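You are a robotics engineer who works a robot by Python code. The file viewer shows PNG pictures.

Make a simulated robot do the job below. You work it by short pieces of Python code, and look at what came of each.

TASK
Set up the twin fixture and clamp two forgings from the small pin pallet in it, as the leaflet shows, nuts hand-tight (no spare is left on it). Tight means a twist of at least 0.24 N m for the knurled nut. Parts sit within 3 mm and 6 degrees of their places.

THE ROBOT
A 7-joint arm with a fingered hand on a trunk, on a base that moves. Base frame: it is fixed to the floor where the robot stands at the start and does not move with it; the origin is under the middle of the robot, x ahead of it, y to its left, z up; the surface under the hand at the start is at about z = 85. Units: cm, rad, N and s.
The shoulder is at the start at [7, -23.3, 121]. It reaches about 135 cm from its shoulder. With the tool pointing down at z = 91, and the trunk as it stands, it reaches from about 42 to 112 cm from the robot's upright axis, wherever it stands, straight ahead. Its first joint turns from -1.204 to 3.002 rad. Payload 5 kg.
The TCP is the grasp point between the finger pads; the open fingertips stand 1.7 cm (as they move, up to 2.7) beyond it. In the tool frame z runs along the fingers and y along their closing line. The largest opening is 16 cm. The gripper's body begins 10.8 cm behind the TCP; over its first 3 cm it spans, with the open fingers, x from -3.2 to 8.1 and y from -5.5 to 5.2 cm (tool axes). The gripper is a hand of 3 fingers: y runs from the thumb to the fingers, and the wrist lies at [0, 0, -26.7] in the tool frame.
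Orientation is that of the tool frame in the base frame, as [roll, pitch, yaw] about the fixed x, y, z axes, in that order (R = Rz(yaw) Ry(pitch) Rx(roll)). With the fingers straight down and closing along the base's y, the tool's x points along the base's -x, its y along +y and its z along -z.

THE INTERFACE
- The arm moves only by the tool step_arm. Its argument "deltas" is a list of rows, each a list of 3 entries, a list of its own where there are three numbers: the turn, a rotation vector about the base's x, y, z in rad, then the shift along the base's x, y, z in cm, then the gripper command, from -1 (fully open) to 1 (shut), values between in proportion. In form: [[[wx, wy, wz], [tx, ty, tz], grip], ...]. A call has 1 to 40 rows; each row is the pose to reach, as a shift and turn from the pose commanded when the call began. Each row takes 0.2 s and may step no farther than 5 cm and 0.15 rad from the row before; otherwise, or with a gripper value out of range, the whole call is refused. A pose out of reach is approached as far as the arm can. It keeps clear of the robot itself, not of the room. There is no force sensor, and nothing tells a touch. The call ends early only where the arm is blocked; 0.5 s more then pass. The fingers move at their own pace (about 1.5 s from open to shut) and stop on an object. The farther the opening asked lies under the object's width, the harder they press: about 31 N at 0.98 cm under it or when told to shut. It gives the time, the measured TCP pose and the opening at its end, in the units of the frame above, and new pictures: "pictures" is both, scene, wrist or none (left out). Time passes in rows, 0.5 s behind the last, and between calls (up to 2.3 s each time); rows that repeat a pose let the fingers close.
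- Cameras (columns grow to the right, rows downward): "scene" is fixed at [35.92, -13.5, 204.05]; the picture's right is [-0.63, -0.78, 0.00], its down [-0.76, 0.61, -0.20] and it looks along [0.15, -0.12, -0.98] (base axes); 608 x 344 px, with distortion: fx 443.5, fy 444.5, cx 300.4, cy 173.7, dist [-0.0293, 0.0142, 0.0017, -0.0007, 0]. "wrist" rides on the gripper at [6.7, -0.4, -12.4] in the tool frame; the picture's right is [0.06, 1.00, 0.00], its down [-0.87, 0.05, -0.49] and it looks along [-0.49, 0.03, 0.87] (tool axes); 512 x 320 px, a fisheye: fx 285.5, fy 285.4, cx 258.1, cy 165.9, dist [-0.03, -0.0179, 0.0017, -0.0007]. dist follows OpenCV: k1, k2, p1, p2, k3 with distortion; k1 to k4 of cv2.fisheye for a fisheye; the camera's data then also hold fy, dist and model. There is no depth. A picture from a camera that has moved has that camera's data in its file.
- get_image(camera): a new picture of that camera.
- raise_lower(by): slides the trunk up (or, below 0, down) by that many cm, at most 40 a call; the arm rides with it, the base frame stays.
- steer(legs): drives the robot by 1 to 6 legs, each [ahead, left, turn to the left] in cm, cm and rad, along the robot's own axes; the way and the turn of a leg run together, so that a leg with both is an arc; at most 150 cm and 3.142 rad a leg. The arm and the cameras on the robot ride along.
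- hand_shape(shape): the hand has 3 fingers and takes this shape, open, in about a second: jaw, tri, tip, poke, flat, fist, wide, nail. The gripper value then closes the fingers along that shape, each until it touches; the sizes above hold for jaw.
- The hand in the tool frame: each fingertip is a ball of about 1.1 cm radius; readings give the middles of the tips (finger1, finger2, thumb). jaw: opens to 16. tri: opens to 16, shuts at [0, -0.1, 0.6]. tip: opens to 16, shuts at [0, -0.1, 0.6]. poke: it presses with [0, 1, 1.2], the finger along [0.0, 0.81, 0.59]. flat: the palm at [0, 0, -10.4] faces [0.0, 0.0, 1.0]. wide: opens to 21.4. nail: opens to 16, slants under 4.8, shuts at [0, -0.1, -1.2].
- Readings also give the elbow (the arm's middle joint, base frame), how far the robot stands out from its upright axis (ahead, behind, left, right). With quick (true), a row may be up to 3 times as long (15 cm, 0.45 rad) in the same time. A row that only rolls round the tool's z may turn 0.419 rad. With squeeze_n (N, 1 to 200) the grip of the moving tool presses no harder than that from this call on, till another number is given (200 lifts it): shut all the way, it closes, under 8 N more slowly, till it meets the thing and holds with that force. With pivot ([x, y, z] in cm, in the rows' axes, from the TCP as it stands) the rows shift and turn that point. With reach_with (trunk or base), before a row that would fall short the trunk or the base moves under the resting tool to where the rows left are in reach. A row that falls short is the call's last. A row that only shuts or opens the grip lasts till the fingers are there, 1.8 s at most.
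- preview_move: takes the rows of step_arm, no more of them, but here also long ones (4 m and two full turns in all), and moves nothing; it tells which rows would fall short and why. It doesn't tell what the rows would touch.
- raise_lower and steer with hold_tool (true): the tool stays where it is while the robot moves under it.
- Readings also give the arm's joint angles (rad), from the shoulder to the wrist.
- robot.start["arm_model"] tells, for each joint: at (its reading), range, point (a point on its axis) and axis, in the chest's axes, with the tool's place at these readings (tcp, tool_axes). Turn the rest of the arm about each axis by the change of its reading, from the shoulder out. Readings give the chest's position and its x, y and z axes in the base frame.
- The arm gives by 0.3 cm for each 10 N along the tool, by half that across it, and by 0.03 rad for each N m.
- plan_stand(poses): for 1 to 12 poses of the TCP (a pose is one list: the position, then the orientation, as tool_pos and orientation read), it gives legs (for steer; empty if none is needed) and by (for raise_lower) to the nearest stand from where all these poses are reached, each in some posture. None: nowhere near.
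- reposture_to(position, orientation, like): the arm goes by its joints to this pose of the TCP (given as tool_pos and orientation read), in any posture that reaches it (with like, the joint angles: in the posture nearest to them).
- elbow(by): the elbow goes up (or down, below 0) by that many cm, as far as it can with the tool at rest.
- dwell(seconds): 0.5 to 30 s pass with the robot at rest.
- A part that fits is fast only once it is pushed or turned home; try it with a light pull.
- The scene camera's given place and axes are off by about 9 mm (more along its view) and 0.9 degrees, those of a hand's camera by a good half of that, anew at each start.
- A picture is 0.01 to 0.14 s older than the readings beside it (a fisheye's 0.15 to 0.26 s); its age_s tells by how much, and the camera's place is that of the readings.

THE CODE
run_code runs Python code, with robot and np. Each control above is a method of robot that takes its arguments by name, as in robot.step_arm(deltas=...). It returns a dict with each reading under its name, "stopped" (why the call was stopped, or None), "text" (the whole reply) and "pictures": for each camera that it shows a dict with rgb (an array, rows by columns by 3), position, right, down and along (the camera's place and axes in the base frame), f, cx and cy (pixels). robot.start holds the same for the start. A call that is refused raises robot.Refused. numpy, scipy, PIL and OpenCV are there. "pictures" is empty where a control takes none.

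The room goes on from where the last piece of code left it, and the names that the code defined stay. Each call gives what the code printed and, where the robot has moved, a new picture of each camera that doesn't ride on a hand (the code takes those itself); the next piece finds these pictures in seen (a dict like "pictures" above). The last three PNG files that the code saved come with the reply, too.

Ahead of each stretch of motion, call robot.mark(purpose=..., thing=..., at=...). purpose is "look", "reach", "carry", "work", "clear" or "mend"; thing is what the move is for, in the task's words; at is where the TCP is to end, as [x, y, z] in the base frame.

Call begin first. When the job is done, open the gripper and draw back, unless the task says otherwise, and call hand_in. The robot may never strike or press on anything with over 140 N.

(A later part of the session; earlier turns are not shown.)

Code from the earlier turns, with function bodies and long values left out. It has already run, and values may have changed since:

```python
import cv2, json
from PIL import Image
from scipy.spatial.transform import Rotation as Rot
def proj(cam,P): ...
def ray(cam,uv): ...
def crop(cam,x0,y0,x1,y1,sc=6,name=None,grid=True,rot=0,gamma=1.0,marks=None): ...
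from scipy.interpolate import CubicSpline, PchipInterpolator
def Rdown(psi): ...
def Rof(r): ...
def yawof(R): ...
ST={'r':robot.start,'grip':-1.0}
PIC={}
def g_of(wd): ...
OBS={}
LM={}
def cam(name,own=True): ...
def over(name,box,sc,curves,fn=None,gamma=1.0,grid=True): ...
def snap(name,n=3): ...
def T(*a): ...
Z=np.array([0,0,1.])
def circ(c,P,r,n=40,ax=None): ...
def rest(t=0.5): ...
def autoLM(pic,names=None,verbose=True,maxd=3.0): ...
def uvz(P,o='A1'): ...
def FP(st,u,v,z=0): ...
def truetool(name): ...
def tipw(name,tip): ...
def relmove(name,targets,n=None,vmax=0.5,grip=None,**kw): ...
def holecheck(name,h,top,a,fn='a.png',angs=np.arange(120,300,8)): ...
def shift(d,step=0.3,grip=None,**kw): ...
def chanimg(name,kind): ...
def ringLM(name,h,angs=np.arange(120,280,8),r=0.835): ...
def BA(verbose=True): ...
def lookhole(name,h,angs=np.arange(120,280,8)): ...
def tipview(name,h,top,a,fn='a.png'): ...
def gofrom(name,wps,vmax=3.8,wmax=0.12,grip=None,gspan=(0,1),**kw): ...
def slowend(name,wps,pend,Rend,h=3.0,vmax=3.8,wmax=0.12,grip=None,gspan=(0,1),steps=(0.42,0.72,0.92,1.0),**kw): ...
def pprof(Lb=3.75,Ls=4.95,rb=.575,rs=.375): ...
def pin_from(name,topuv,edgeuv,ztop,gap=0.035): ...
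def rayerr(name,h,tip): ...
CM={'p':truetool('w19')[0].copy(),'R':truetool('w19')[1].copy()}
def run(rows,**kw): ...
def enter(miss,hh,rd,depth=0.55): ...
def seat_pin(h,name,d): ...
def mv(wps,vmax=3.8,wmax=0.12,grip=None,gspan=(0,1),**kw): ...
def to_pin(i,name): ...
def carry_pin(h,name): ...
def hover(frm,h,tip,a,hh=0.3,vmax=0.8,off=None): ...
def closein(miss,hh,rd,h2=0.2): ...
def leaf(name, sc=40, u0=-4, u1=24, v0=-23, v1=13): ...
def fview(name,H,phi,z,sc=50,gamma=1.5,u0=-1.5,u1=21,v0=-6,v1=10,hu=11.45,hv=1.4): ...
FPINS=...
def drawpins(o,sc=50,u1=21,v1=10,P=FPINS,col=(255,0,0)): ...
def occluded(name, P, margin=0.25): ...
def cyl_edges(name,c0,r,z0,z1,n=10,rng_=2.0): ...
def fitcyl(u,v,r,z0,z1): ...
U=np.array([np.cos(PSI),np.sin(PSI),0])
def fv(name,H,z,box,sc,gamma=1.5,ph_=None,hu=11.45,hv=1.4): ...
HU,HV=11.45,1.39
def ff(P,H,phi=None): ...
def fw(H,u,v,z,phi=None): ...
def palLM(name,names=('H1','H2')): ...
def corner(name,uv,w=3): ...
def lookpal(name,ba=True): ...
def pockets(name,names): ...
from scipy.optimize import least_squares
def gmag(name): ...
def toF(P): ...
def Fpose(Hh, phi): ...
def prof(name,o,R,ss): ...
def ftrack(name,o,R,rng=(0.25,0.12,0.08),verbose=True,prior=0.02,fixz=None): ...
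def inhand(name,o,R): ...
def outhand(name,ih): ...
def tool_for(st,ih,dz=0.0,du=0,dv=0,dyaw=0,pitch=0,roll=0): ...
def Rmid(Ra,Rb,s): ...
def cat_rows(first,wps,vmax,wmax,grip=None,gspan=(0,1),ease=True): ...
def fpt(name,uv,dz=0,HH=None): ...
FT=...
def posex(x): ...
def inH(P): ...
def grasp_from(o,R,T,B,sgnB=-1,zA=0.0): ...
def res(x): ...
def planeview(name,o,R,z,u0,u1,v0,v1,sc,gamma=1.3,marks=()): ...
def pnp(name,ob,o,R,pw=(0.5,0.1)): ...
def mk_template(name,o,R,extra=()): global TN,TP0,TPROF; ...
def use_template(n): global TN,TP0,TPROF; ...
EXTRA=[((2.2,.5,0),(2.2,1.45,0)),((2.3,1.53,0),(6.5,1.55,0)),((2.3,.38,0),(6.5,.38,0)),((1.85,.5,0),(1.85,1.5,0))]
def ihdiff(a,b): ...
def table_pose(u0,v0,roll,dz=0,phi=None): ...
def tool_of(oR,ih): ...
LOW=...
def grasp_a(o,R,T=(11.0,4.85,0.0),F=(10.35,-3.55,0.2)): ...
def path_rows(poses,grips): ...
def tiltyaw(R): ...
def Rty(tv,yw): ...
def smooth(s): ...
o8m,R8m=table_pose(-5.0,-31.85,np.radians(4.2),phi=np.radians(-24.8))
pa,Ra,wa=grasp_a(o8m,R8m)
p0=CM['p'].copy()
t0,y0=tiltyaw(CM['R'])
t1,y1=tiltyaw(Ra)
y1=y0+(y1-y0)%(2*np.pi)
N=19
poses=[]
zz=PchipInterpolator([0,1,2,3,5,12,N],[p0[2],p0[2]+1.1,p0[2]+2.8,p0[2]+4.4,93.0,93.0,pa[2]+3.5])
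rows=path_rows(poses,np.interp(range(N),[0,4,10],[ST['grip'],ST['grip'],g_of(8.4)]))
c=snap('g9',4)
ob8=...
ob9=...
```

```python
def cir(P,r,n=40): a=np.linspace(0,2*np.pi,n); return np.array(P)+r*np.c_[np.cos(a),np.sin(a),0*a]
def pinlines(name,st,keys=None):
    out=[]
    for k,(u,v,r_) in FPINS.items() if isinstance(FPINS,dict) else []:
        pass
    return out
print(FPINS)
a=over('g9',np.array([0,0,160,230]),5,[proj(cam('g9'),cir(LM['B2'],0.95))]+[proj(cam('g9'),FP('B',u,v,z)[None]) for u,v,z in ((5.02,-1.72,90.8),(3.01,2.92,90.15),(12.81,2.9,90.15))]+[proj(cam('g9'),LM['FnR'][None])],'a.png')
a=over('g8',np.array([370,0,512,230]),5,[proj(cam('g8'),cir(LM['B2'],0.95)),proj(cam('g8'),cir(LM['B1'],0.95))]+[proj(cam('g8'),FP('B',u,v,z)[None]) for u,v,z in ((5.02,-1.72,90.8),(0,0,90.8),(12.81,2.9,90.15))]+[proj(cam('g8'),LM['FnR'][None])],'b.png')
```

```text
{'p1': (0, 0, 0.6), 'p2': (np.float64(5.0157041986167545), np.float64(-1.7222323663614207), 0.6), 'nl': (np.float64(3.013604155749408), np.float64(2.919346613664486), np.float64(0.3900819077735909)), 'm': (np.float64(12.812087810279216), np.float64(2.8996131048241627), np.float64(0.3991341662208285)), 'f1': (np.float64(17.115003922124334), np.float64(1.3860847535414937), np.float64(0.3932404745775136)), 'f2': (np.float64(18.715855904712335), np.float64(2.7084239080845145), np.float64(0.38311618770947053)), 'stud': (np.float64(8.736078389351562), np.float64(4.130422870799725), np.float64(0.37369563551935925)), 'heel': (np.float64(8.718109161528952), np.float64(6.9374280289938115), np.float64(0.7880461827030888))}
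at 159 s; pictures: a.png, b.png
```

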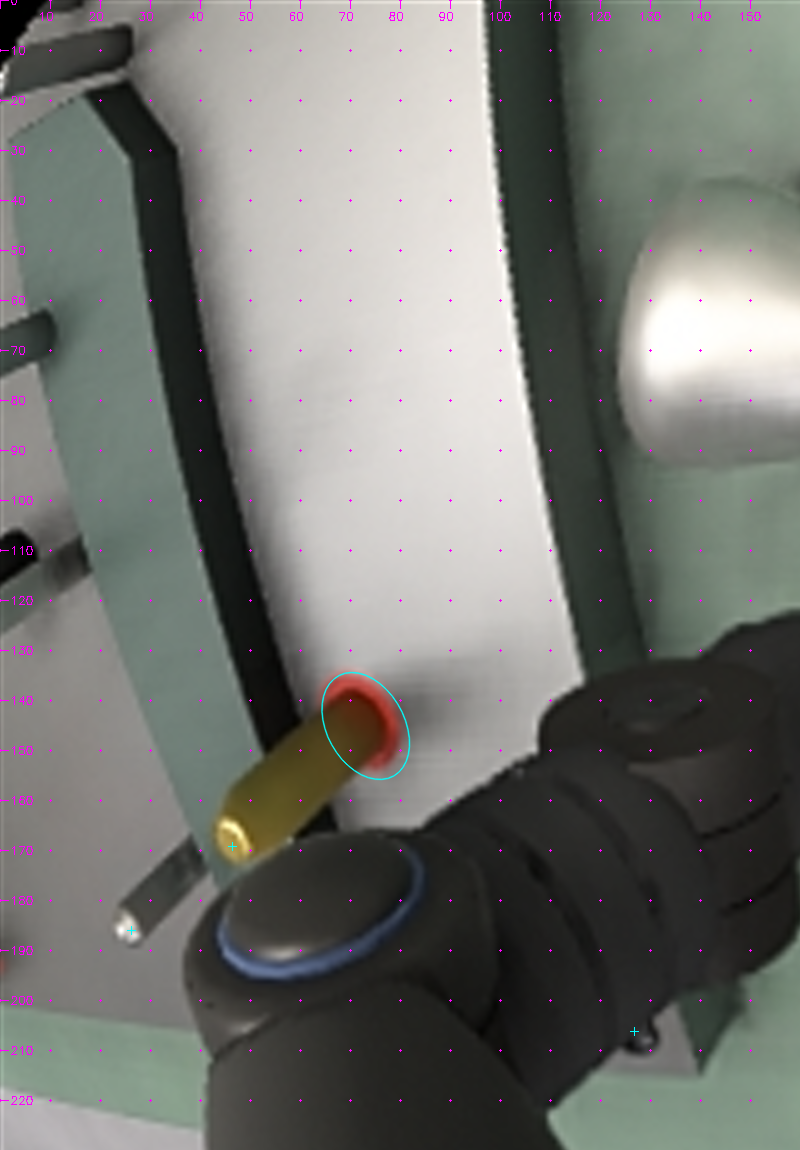

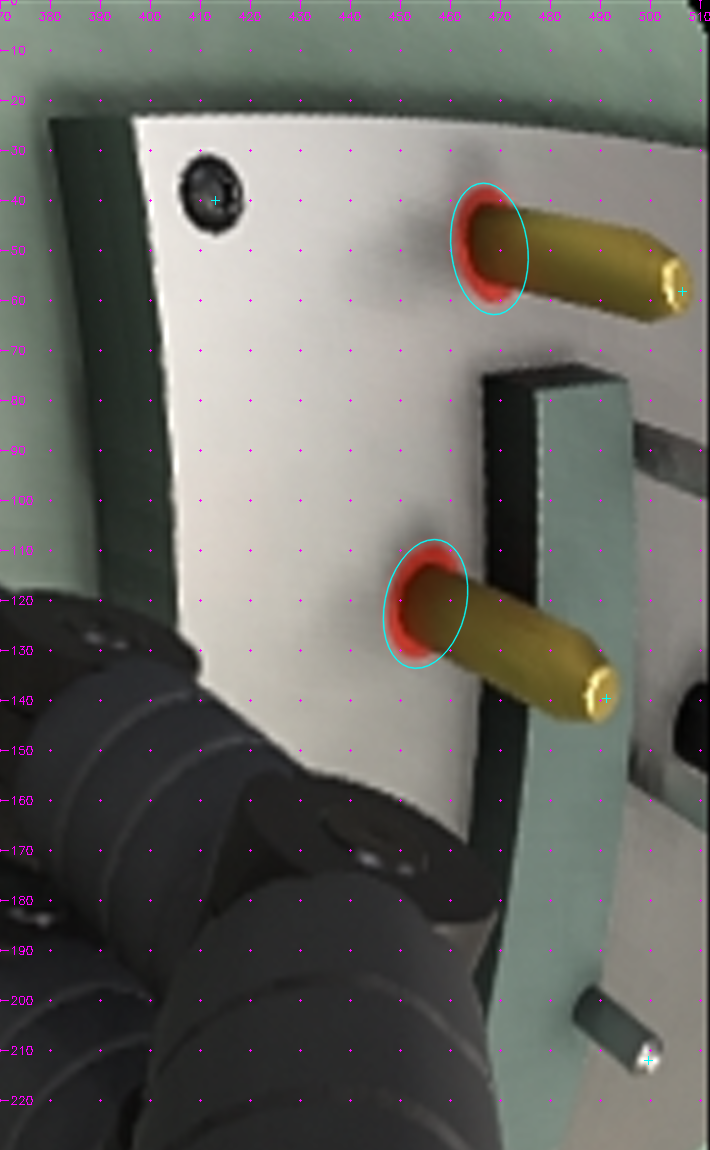

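```python
def pnp_multi(views,o,R,pw=(1.0,0.2)):
    C=np.array([10,2,-1.1]); cs={n:cam(n) for n in views}
    def pose(x):
        dR=Rot.from_rotvec(x[3:]).as_matrix(); cw=o+R@C; return cw+x[:3]+dR@(o-cw),dR@R
    def f(x):
        o2,R2=pose(x); return np.r_[np.concatenate([proj(cs[n],o2+R2@FT[k])[0]-v for n,ob in views.items() for k,v in ob.items()]),x[:3]/pw[0],x[3:]/pw[1]]
    s=least_squares(f,np.zeros(6),loss='soft_l1'); o2,R2=pose(s.x)
    print('pnp rms %.2f'%np.sqrt(np.mean(s.fun[:-6]**2)),'hole',uvz(o2+R2@[HU,HV,0]).round(2),np.degrees(Rot.from_matrix(R2).as_euler('xyz')).round(2)); return o2,R2
o9,R9=pnp_multi({'g8':ob8,'g9':ob9},o8m,R8m)
Image.fromarray(planeview('g9',o9,R9,-1.1,-1,20,-5.5,9.5,52,marks=[(11.05,4.85,1.15),(8.85,-3.45,1.03),(11.85,-3.7,1.03)]+[v for k,v in FPINS.items()])).save('b.png')
pa,Ra,wa=grasp_a(o9,R9,(11.05,4.85,0.0),(10.35,-3.55,0.3))
for w in (wa,8.3): print([uvz(pa+Ra@np.array(t)).round(2).tolist() for t in ([1.5,1.03+w/2,.6],[-1.5,1.03+w/2,.6],[0,-1.14-w/2,.5])])
print(np.degrees(Ra[:2,2]),np.degrees(yawof(Ra)))
```

```text
pnp rms 0.68 hole [  6.35 -30.6   87.26] [  4.95  -0.2  -24.66]
[[6.71, -35.58, 86.02], [3.72, -35.31, 86.04], [5.98, -27.06, 86.46]]
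[[6.62, -36.6, 85.98], [3.63, -36.32, 86.0], [6.08, -26.05, 86.5]]
[0.92 2.04] 150.58489286969413
at 159 s; pictures: b.png
```

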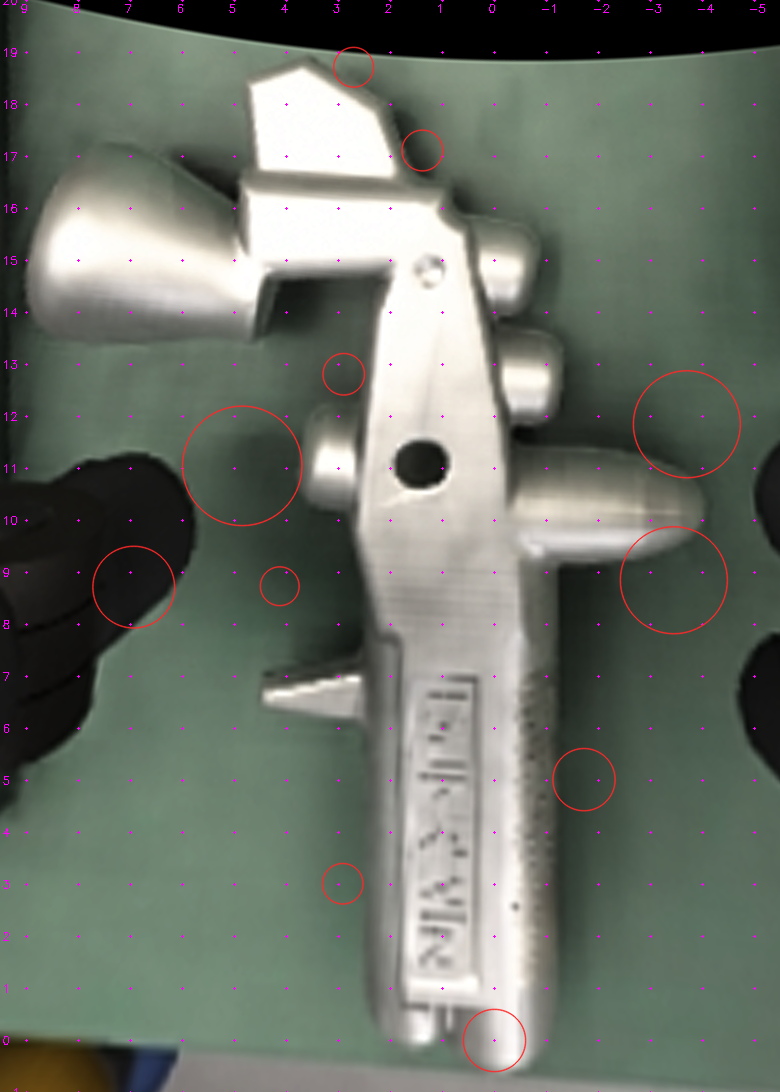

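```python
pa,Ra,wa=grasp_a(o9,R9,(11.05,4.85,-0.08),(10.35,-3.55,0.4))
def descend(pt,Rt,steps=(0.2,0.47,0.72,0.89,0.97,1.0,1.0),comp=0.7,zoff=-0.1,close=None,**kw):
    """from the present command to the actual pose pt,Rt; comp: share of the present read-cmd offset that is kept"""
    r=ST['r']; e=np.array(r['tool_pos'])-CM['p']; er=Rot.from_matrix(Rof(r)@CM['R'].T).as_rotvec()
    d=np.array(pt)-CM['p']-comp*e*[1,1,0]+zoff*Z; rv=Rot.from_matrix(Rot.from_rotvec(-comp*er).as_matrix()@Rt@CM['R'].T).as_rotvec(); g=ST['grip']
    rows=[[(rv*min(1,2*s)).tolist(),(d*[min(1,2*s),min(1,2*s),s]).tolist(),g] for s in steps]
    if close is not None: rows.append([rv.tolist(),d.tolist(),float(close)])
    return run(rows,**kw)
robot.mark(purpose='reach',thing='forging 1',at=pa.tolist())
r=descend(pa,Ra,comp=0.5,close=1.0,squeeze_n=200); r=rest(0.8)
c=snap('g10',4); p,R=truetool('g10'); print('tips in forging frame',[(R9.T@(p+R@t-o9)+[0,0,1.1]).round(2).tolist() for t in c['tips']])
Image.fromarray(cv2.resize(c['rgb'],None,fx=2.5,fy=2.5,interpolation=cv2.INTER_CUBIC)).save('a.png')
over('g10',np.array([130,0,380,290]),4,[(proj(cam('g10'),q[None]@R9.T+o9),1) for q in list(FT.values())],'b.png',gamma=1.3)
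```

```text
t 162.1 pos [44.51, -62.26, 87.0] yaw 150.43 tilt [0.   0.01] w 6.35 stop None 
  tips [[1.47, 4.17, 0.56], [-1.53, 4.49, 0.7], [-0.04, -4.19, 0.56]] q [0.075, 2.281, -1.227, 1.792, -0.377, 0.508, -2.323]
  read-cmd [ 0.14 -0.16  0.3 ] [-0.5   0.45 -0.27]
t 162.9 pos [44.51, -62.28, 87.0] yaw 150.43 tilt [0.   0.01] w 6.11 stop None 
  tips [[1.48, 3.78, 0.76], [-1.53, 4.49, 0.7], [-0.04, -4.19, 0.56]] q [0.075, 2.281, -1.227, 1.792, -0.377, 0.508, -2.323]
tips in forging frame [[11.96, -3.32, 0.45], [8.9, -3.76, 0.55], [11.13, 4.74, 0.03]]
at 163 s; pictures: scene, a.png, b.png
```

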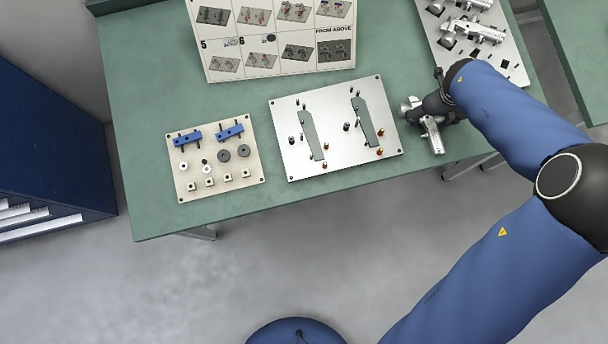

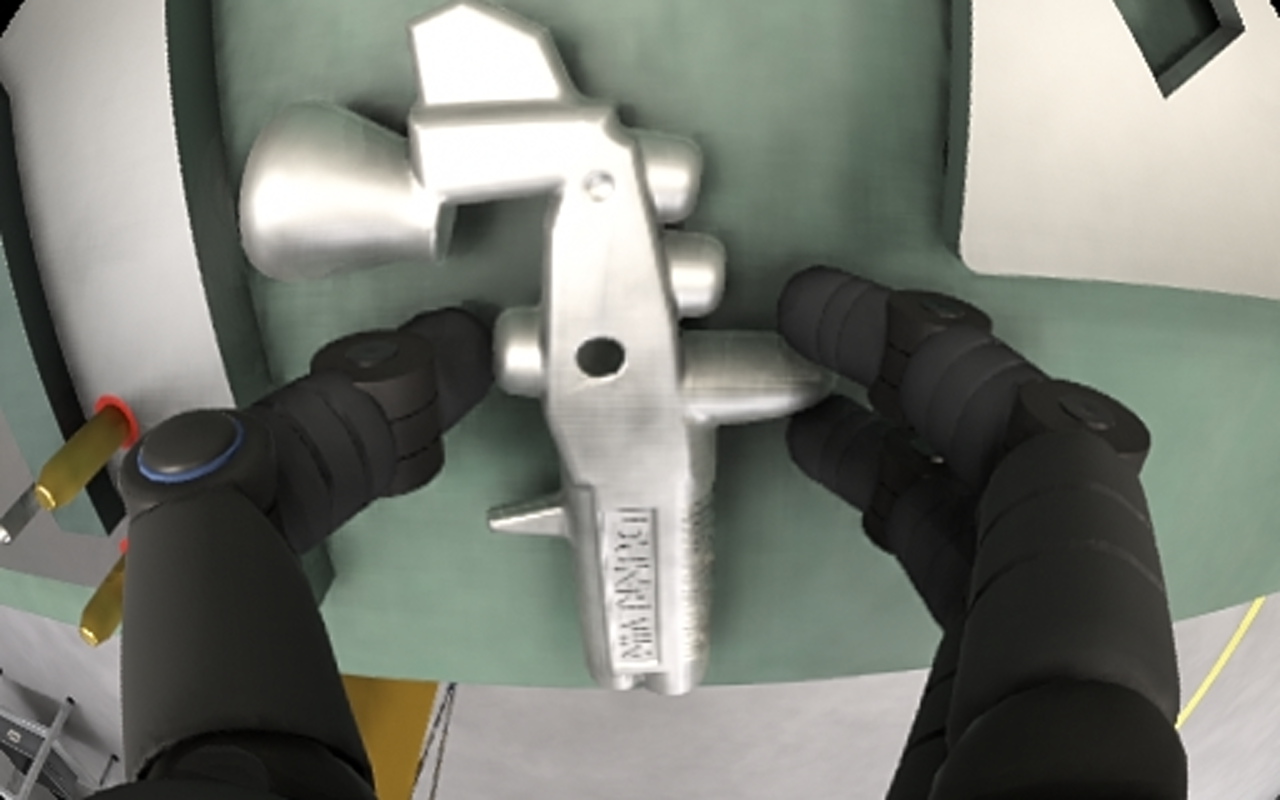

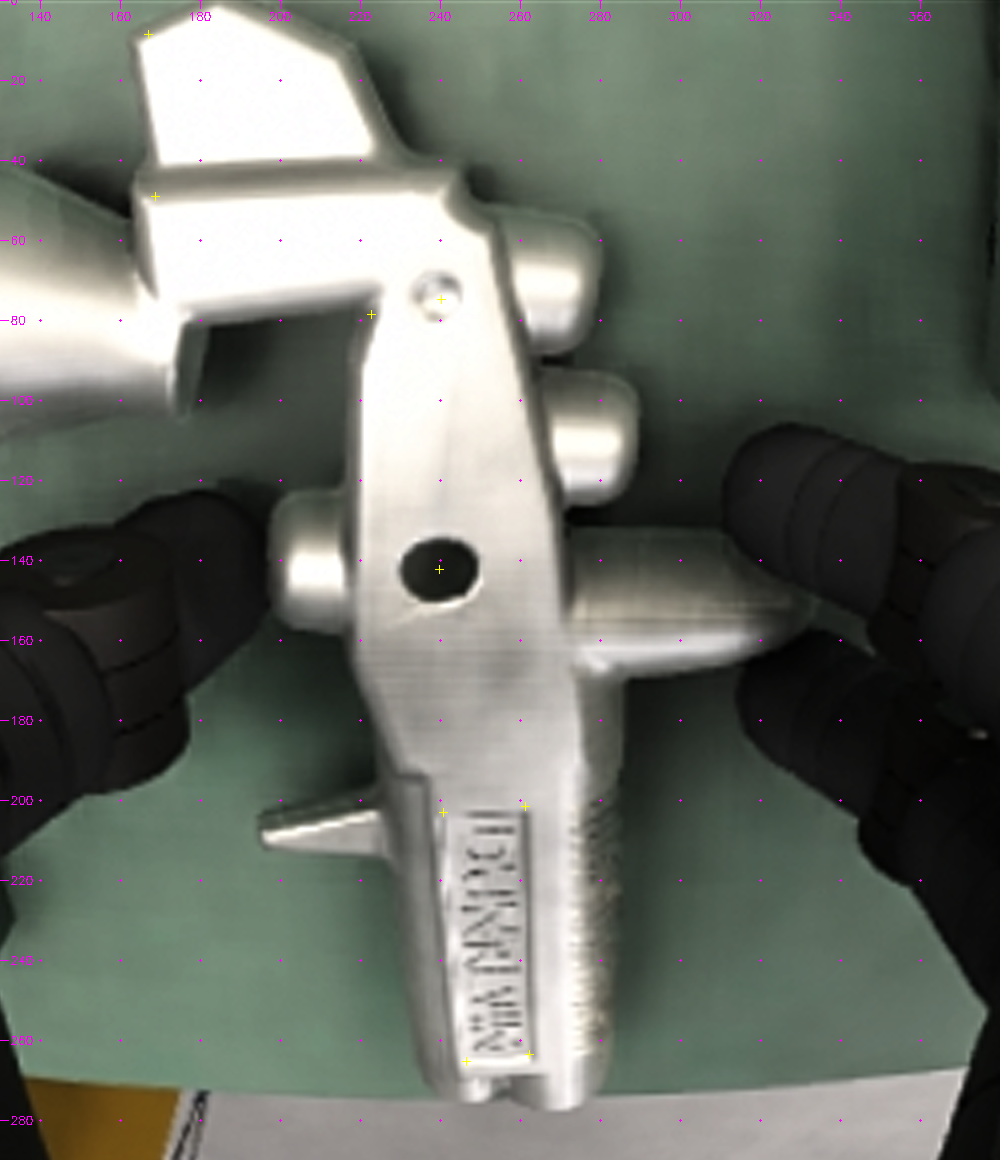

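```python
o10,R10=pnp('g10',{'hole':(239.7,142.3),'dimple':(239.3,74),'plL':(240.8,203.3),'plR':(261.5,202.3),'plL0':(247,265),'plR0':(262.8,263.7),'blk':(166.5,49.5),'finL':(164.5,10.5)},o9,R9,(0.1,0.02))
EXTRA2=EXTRA+[((15.0,0.25,-0.05),(11.5,-0.25,-0.05)),((15.2,4.45,0),(16.2,4.45,0))]
mk_template('g10',o10,R10,EXTRA2); IH10=inhand('g10',o10,R10)
robot.mark(purpose='carry',thing='forging 1',at=(CM['p']+1.9*Z).tolist())
rows=[[(np.radians(-3)*U*s).tolist(),(1.9*s*Z).tolist(),1.0] for s in (0.2,0.45,0.7,0.9,1.0)]
r=run(rows); r=rest(0.5); c=snap('g11',4)
def track(name,ih):
    o,R=outhand(name,ih)
    for rg in ((0.3,0.2),(0.2,0.12),(0.12,0.08)): o,R=ftrack(name,o,R,rng=rg,verbose=(rg[0]<0.15))
    return o,R,inhand(name,o,R)
o11,R11,IH11=track('g11',IH10); ihdiff(IH10,IH11)
p,R=truetool('g11'); print('tips in forging frame',[(R11.T@(p+R@t-o11)+[0,0,1.1]).round(2).tolist() for t in c['tips']])
print(np.array([uvz(o11+R11@q) for q in LOW]).round(2))
a=over('g10',np.array([150,0,370,290]),3.6,[(proj(cam('g10'),q[None]@R10.T+o10),1) for q in list(FT.values())],gamma=1.3)
b=over('g11',np.array([150,0,370,290]),3.6,[(proj(cam('g11'),q[None]@R11.T+o11),1) for q in list(FT.values())],gamma=1.3)
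Image.fromarray(np.hstack([a,b])).save('a.png')
```

```text
pnp rms 0.52 [0.01 0.02 0.02] [ 0.  -0.1  0.6]
template 158
t 164.4 pos [44.28, -62.08, 88.58] yaw 150.38 tilt [-0.02 -0.03] w 4.56 stop None 
  tips [[1.51, 2.86, 0.54], [-1.48, 3.68, 0.64], [0.04, -3.08, 0.22]] q [0.059, 2.316, -1.206, 1.82, -0.398, 0.487, -2.311]
  read-cmd [-0.09  0.02 -0.02] [ 0.27  0.19 -0.34]
t 165.0 pos [44.4, -62.04, 88.6] yaw 150.44 tilt [-0.01 -0.02] w 4.56 stop None 
  tips [[1.51, 2.86, 0.54], [-1.48, 3.68, 0.64], [0.04, -3.08, 0.22]] q [0.058, 2.316, -1.206, 1.819, -0.398, 0.489, -2.311]
g11 n 58 / 158 rms 0.76 hole [ 44.98 -61.73  88.56] roll,pitch,yaw [ 15.26   0.33 -26.57]
turn in hand [12.38 -1.49  2.44] com shift [-0.22  0.02  0.08]
tips in forging frame [[12.43, -2.08, 1.62], [9.41, -2.75, 1.7], [11.28, 3.76, 0.17]]
[[ -4.88 -30.97  86.13]
 [ -1.58 -31.11  86.11]
 [  2.41 -31.27  86.09]
 [  4.56 -34.97  85.61]
 [ 10.74 -30.85  86.26]
 [ 13.25 -28.41  87.56]
 [ 10.02 -24.34  87.25]
 [ 10.89 -27.38  87.2 ]]
at 165 s; pictures: scene, a.png
```

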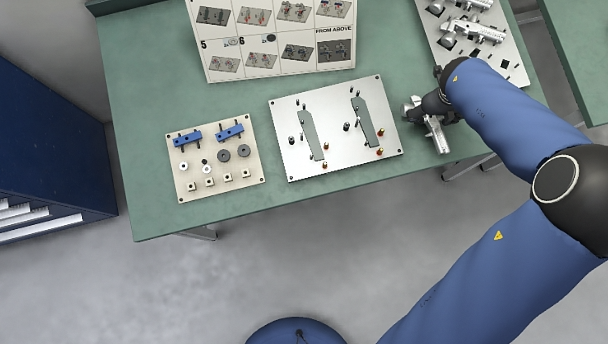

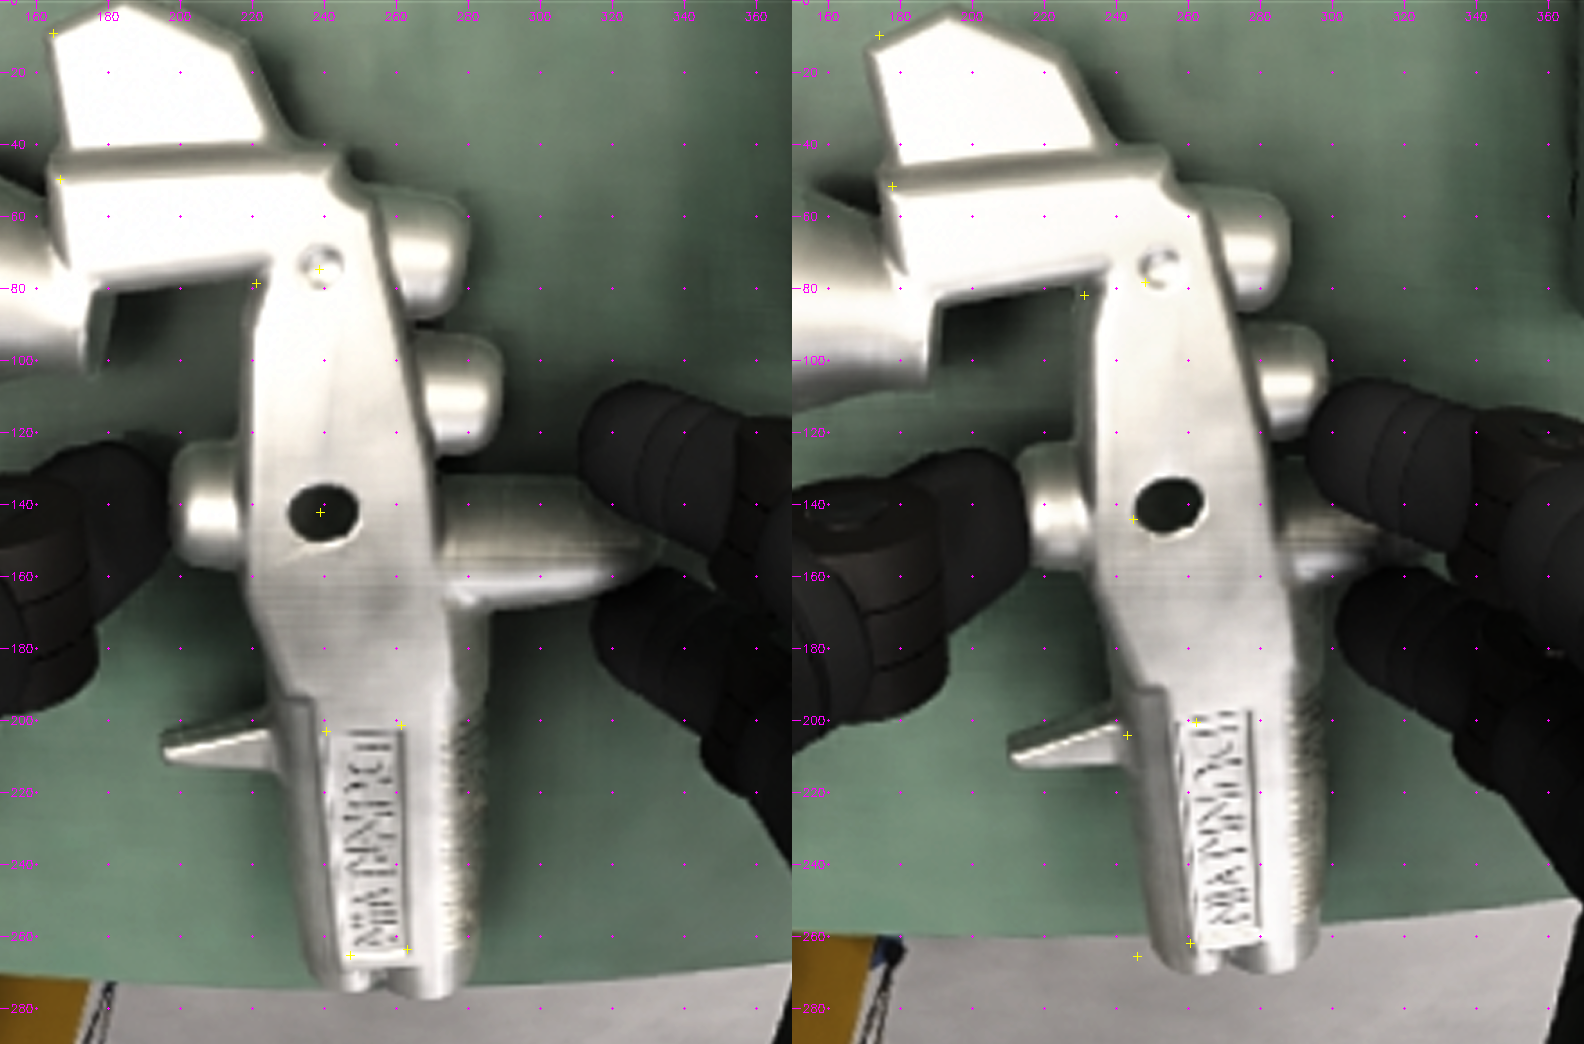

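```python
o11,R11=pnp('g11',{'hole':(254.5,140.3),'dimple':(252,74.3),'plL':(256.5,200.5),'plR':(277.5,197.5),'plL0':(262.5,263.5),'plR0':(279,261.5),'blk':(176.5,54),'finL':(171.5,14)},o11,R11,(2,0.3))
print(uvz(o11+R11@[HU,HV,0]),np.degrees(Rot.from_matrix(R11).as_euler('xyz')))
p,R=truetool('g11'); print('tips in forging frame',[(R11.T@(p+R@t-o11)+[0,0,1.1]).round(2).tolist() for t in PIC['g11']['tips']])
print(np.array([uvz(o11+R11@q) for q in LOW]).round(2))
Image.fromarray(cv2.resize(PIC['g11']['rgb'],None,fx=2.5,fy=2.5,interpolation=cv2.INTER_CUBIC)).save('a.png')
```

```text
pnp rms 0.97 [-0.18 -0.65 -0.05] [-5.3  2.4  5.3]
[  6.08 -31.1   88.6 ] [  9.45   0.33 -21.31]
tips in forging frame [[11.96, -1.75, 1.17], [8.88, -2.15, 1.14], [11.35, 4.28, 0.31]]
[[ -4.62 -32.64  86.26]
 [ -1.32 -32.48  86.24]
 [  2.67 -32.28  86.22]
 [  5.15 -35.79  86.11]
 [ 10.93 -31.08  86.3 ]
 [ 13.19 -28.3   87.34]
 [  9.6  -24.6   86.64]
 [ 10.75 -27.53  86.89]]
at 165 s; pictures: a.png
```

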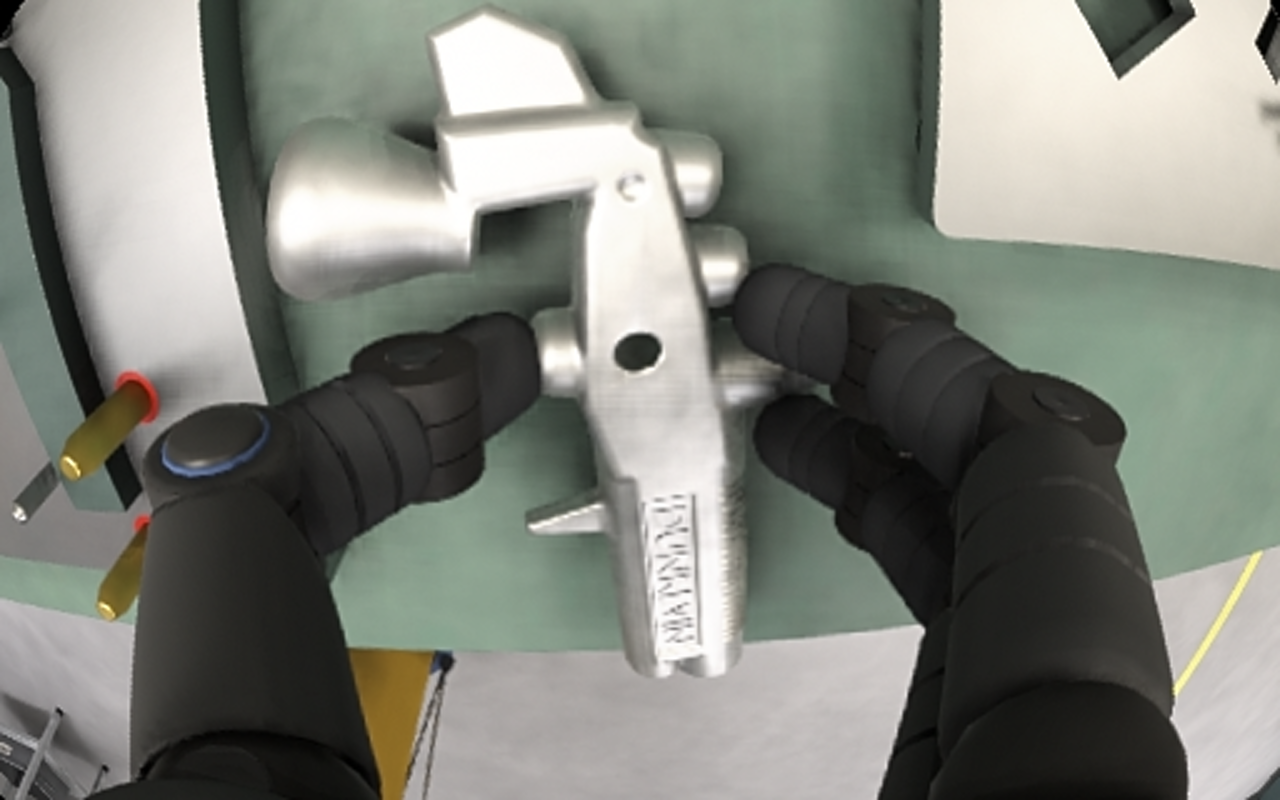

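```python
mk_template('g11',o11,R11,EXTRA2); IH11=inhand('g11',o11,R11)
r=rest(2.0); c=snap('g12',4)
o12,R12,IH12=track('g12',IH11); ihdiff(IH11,IH12)
a=crop(PIC['g11'],150,0,370,290,3.6,gamma=1.0); b=crop(PIC['g12'],150,0,370,290,3.6,gamma=1.0)
Image.fromarray(np.hstack([a,b])).save('a.png')
```

```text
template 161
t 167.0 pos [44.4, -62.05, 88.59] yaw 150.38 tilt [-0.02 -0.02] w 4.56 stop None 
  tips [[1.51, 2.86, 0.54], [-1.48, 3.68, 0.64], [0.04, -3.08, 0.22]] q [0.058, 2.316, -1.206, 1.819, -0.398, 0.489, -2.311]
g12 n 161 / 161 rms 0.12 hole [ 44.95 -62.21  88.58] roll,pitch,yaw [  8.86   0.36 -21.36]
turn in hand [-0.6   0.17 -0.  ] com shift [-0.    0.01  0.01]
at 167 s; pictures: scene, a.png
```

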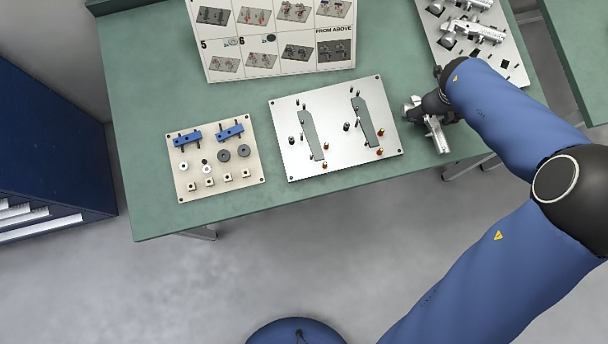

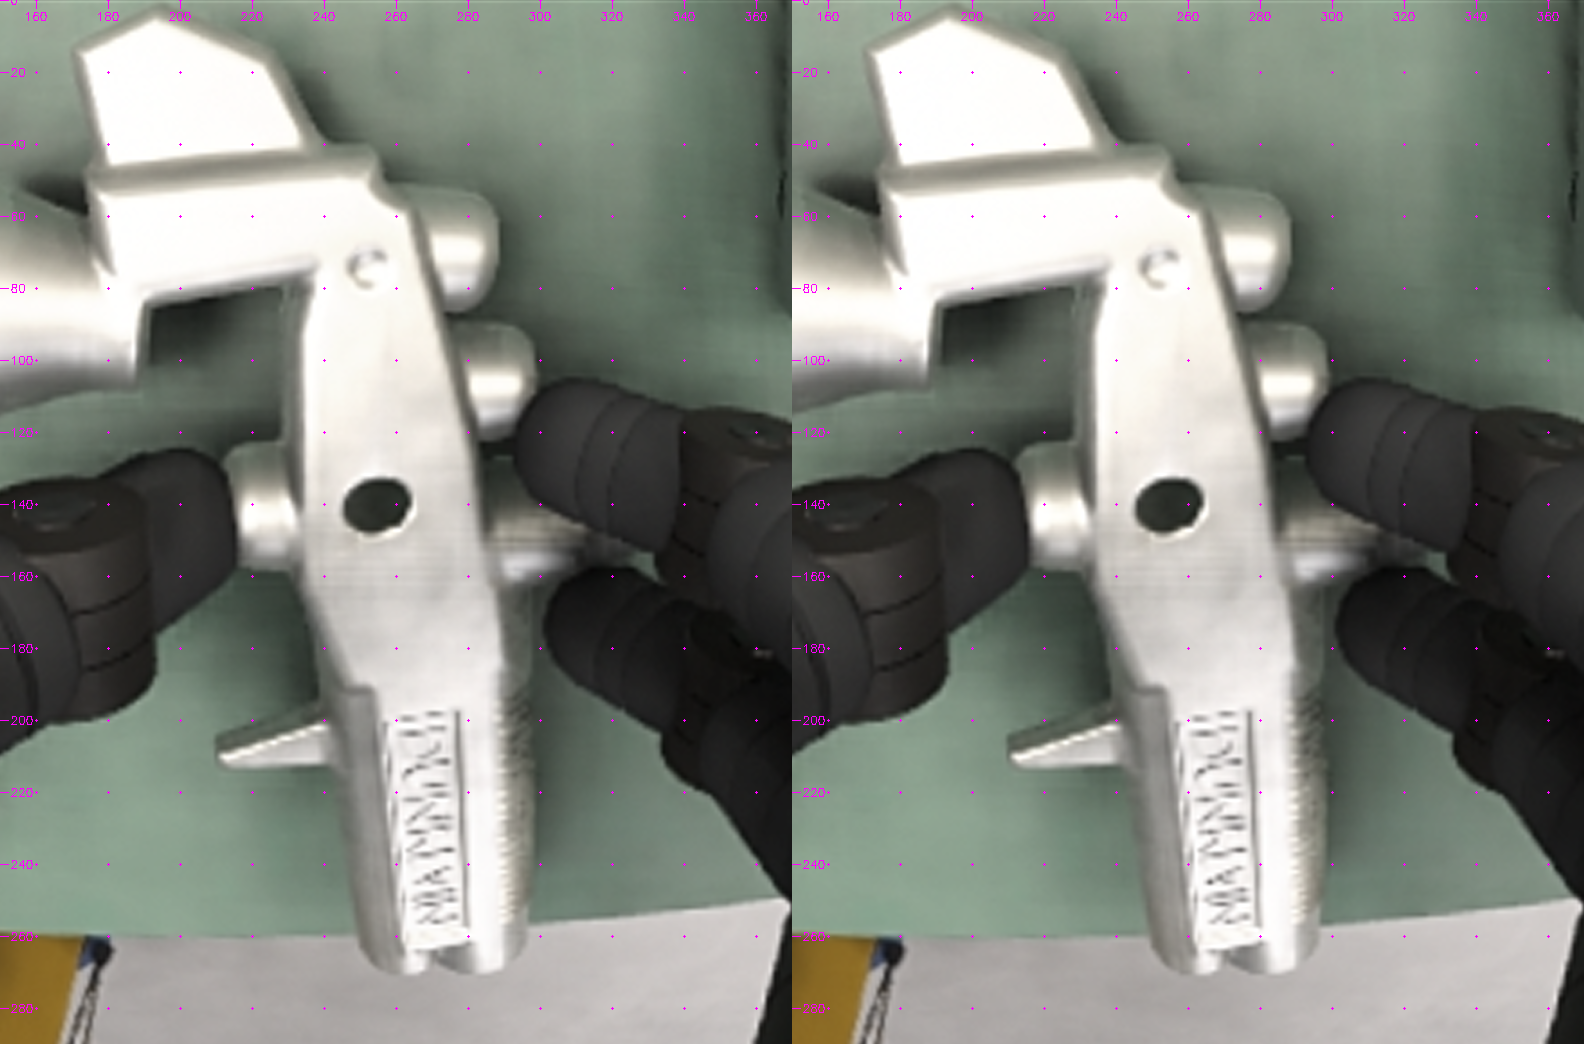

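```python
robot.mark(purpose='carry',thing='forging 1',at=(CM['p']+1.6*Z).tolist())
ax=R11[:,0]
rows=[[(np.radians(-9.5)*ax*s+np.radians(-2.5)*Z*s).tolist(),(1.6*s*Z).tolist(),1.0] for s in (0.15,0.38,0.62,0.85,1.0)]
r=run(rows); r=rest(0.5); c=snap('g13',4)
o13,R13,IH13=track('g13',IH11); ihdiff(IH11,IH13)
print(np.array([uvz(o13+R13@q) for q in LOW]).round(2))
Image.fromarray(cv2.resize(c['rgb'],None,fx=2.5,fy=2.5,interpolation=cv2.INTER_CUBIC)).save('a.png')
```

```text
t 168.3 pos [44.44, -62.09, 90.22] yaw 148.11 tilt [-0.08 -0.18] w 4.48 stop None 
  tips [[1.51, 2.86, 0.54], [-1.48, 3.68, 0.64], [0.03, -3.19, 0.38]] q [-0.026, 2.361, -1.121, 1.88, -0.487, 0.361, -2.229]
  read-cmd [0.07 0.01 0.02] [ 0.31  0.38 -0.07]
t 168.8 pos [44.47, -62.08, 90.21] yaw 148.14 tilt [-0.08 -0.18] w 4.48 stop None 
  tips [[1.51, 2.86, 0.54], [-1.48, 3.68, 0.64], [0.03, -3.19, 0.38]] q [-0.026, 2.361, -1.121, 1.88, -0.487, 0.361, -2.229]
g13 n 152 / 161 rms 0.34 hole [ 45.02 -62.22  90.1 ] roll,pitch,yaw [ -0.47   0.41 -23.58]
turn in hand [-0.33  0.12  0.06] com shift [-0.02 -0.05  0.1 ]
[[ -4.6  -32.61  87.99]
 [ -1.3  -32.57  87.96]
 [  2.7  -32.53  87.93]
 [  5.04 -36.1   88.45]
 [ 10.99 -31.65  87.87]
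 [ 13.37 -28.82  88.43]
 [  9.92 -25.16  87.07]
 [ 10.95 -28.05  87.84]]
at 169 s; pictures: scene, a.png
```

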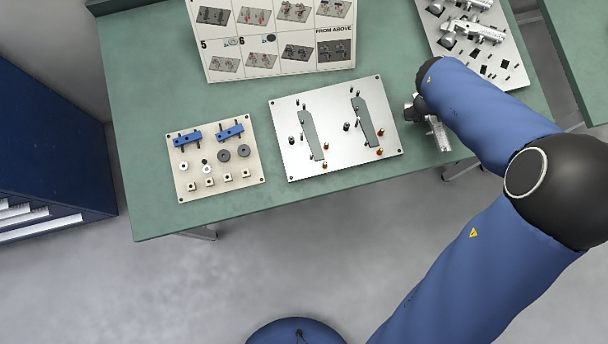

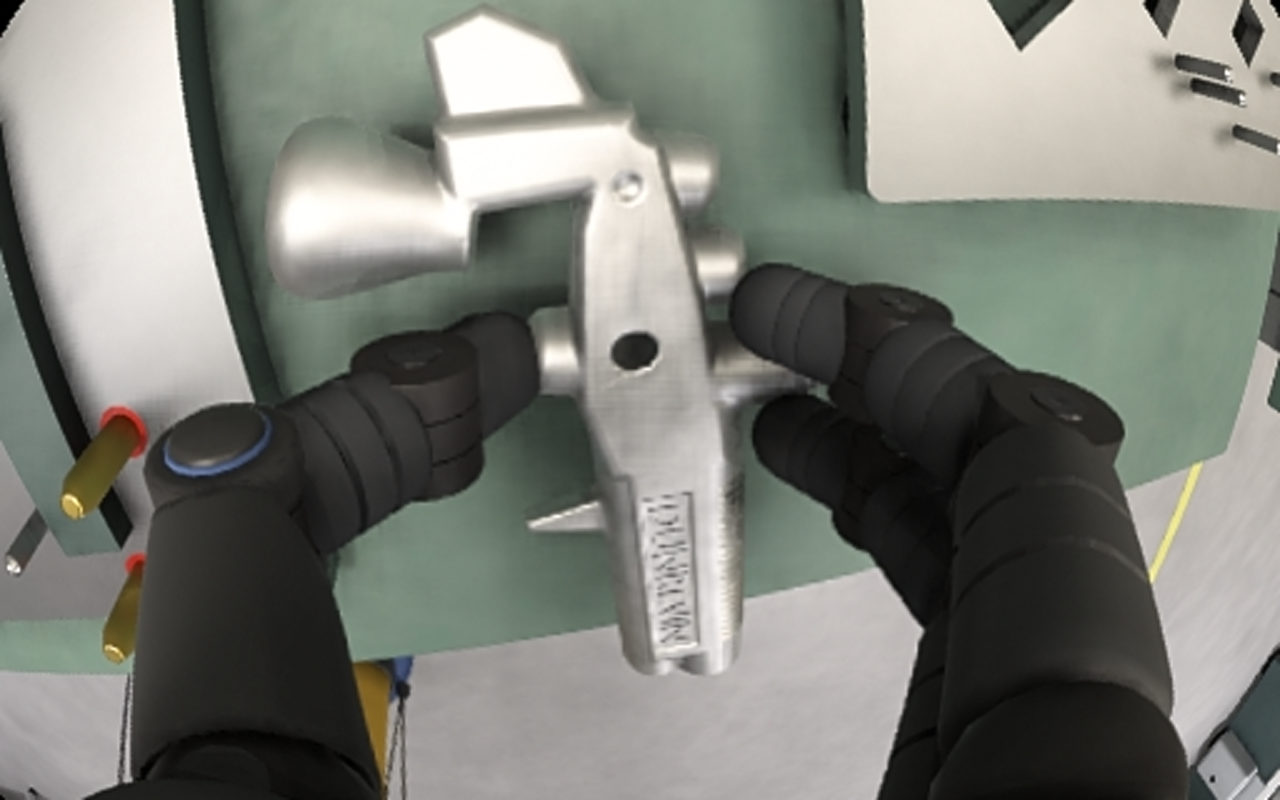

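```python
c10=cam('g10')
def on_plane(name,o,R,uv,z):
    c=cam(name); d=ray(c,np.array(uv,float).reshape(-1,2))@R; p=R.T@(np.array(c['position'])-o); t=(z-p[2])/d[:,2]; return p+d*t[:,None]
def edges_from(name,o,R,spec):
    P=[];N=[]
    for pl,z in spec:
        Q=on_plane(name,o,R,pl,z)
        for a,b in zip(Q[:-1],Q[1:]):
            L=np.linalg.norm(b-a); t=(b-a)/L; n=max(1,int(L/0.2))
            for s_ in (np.arange(n)+.5)/n: P.append(a+s_*(b-a)); N.append([-t[1],t[0],0])
    return np.array(P),np.array(N)
crop(PIC['g10'],85,0,300,140,7,'a.png',gamma=1.3); crop(PIC['g13'],95,0,310,140,7,'b.png',gamma=1.3)
Image.fromarray(np.hstack([crop(PIC['g10'],185,130,300,290,6,gamma=1.3),crop(PIC['g13'],200,130,315,290,6,gamma=1.3)])).save('c.png')
```

```text
at 169 s; pictures: a.png, b.png, c.png
```

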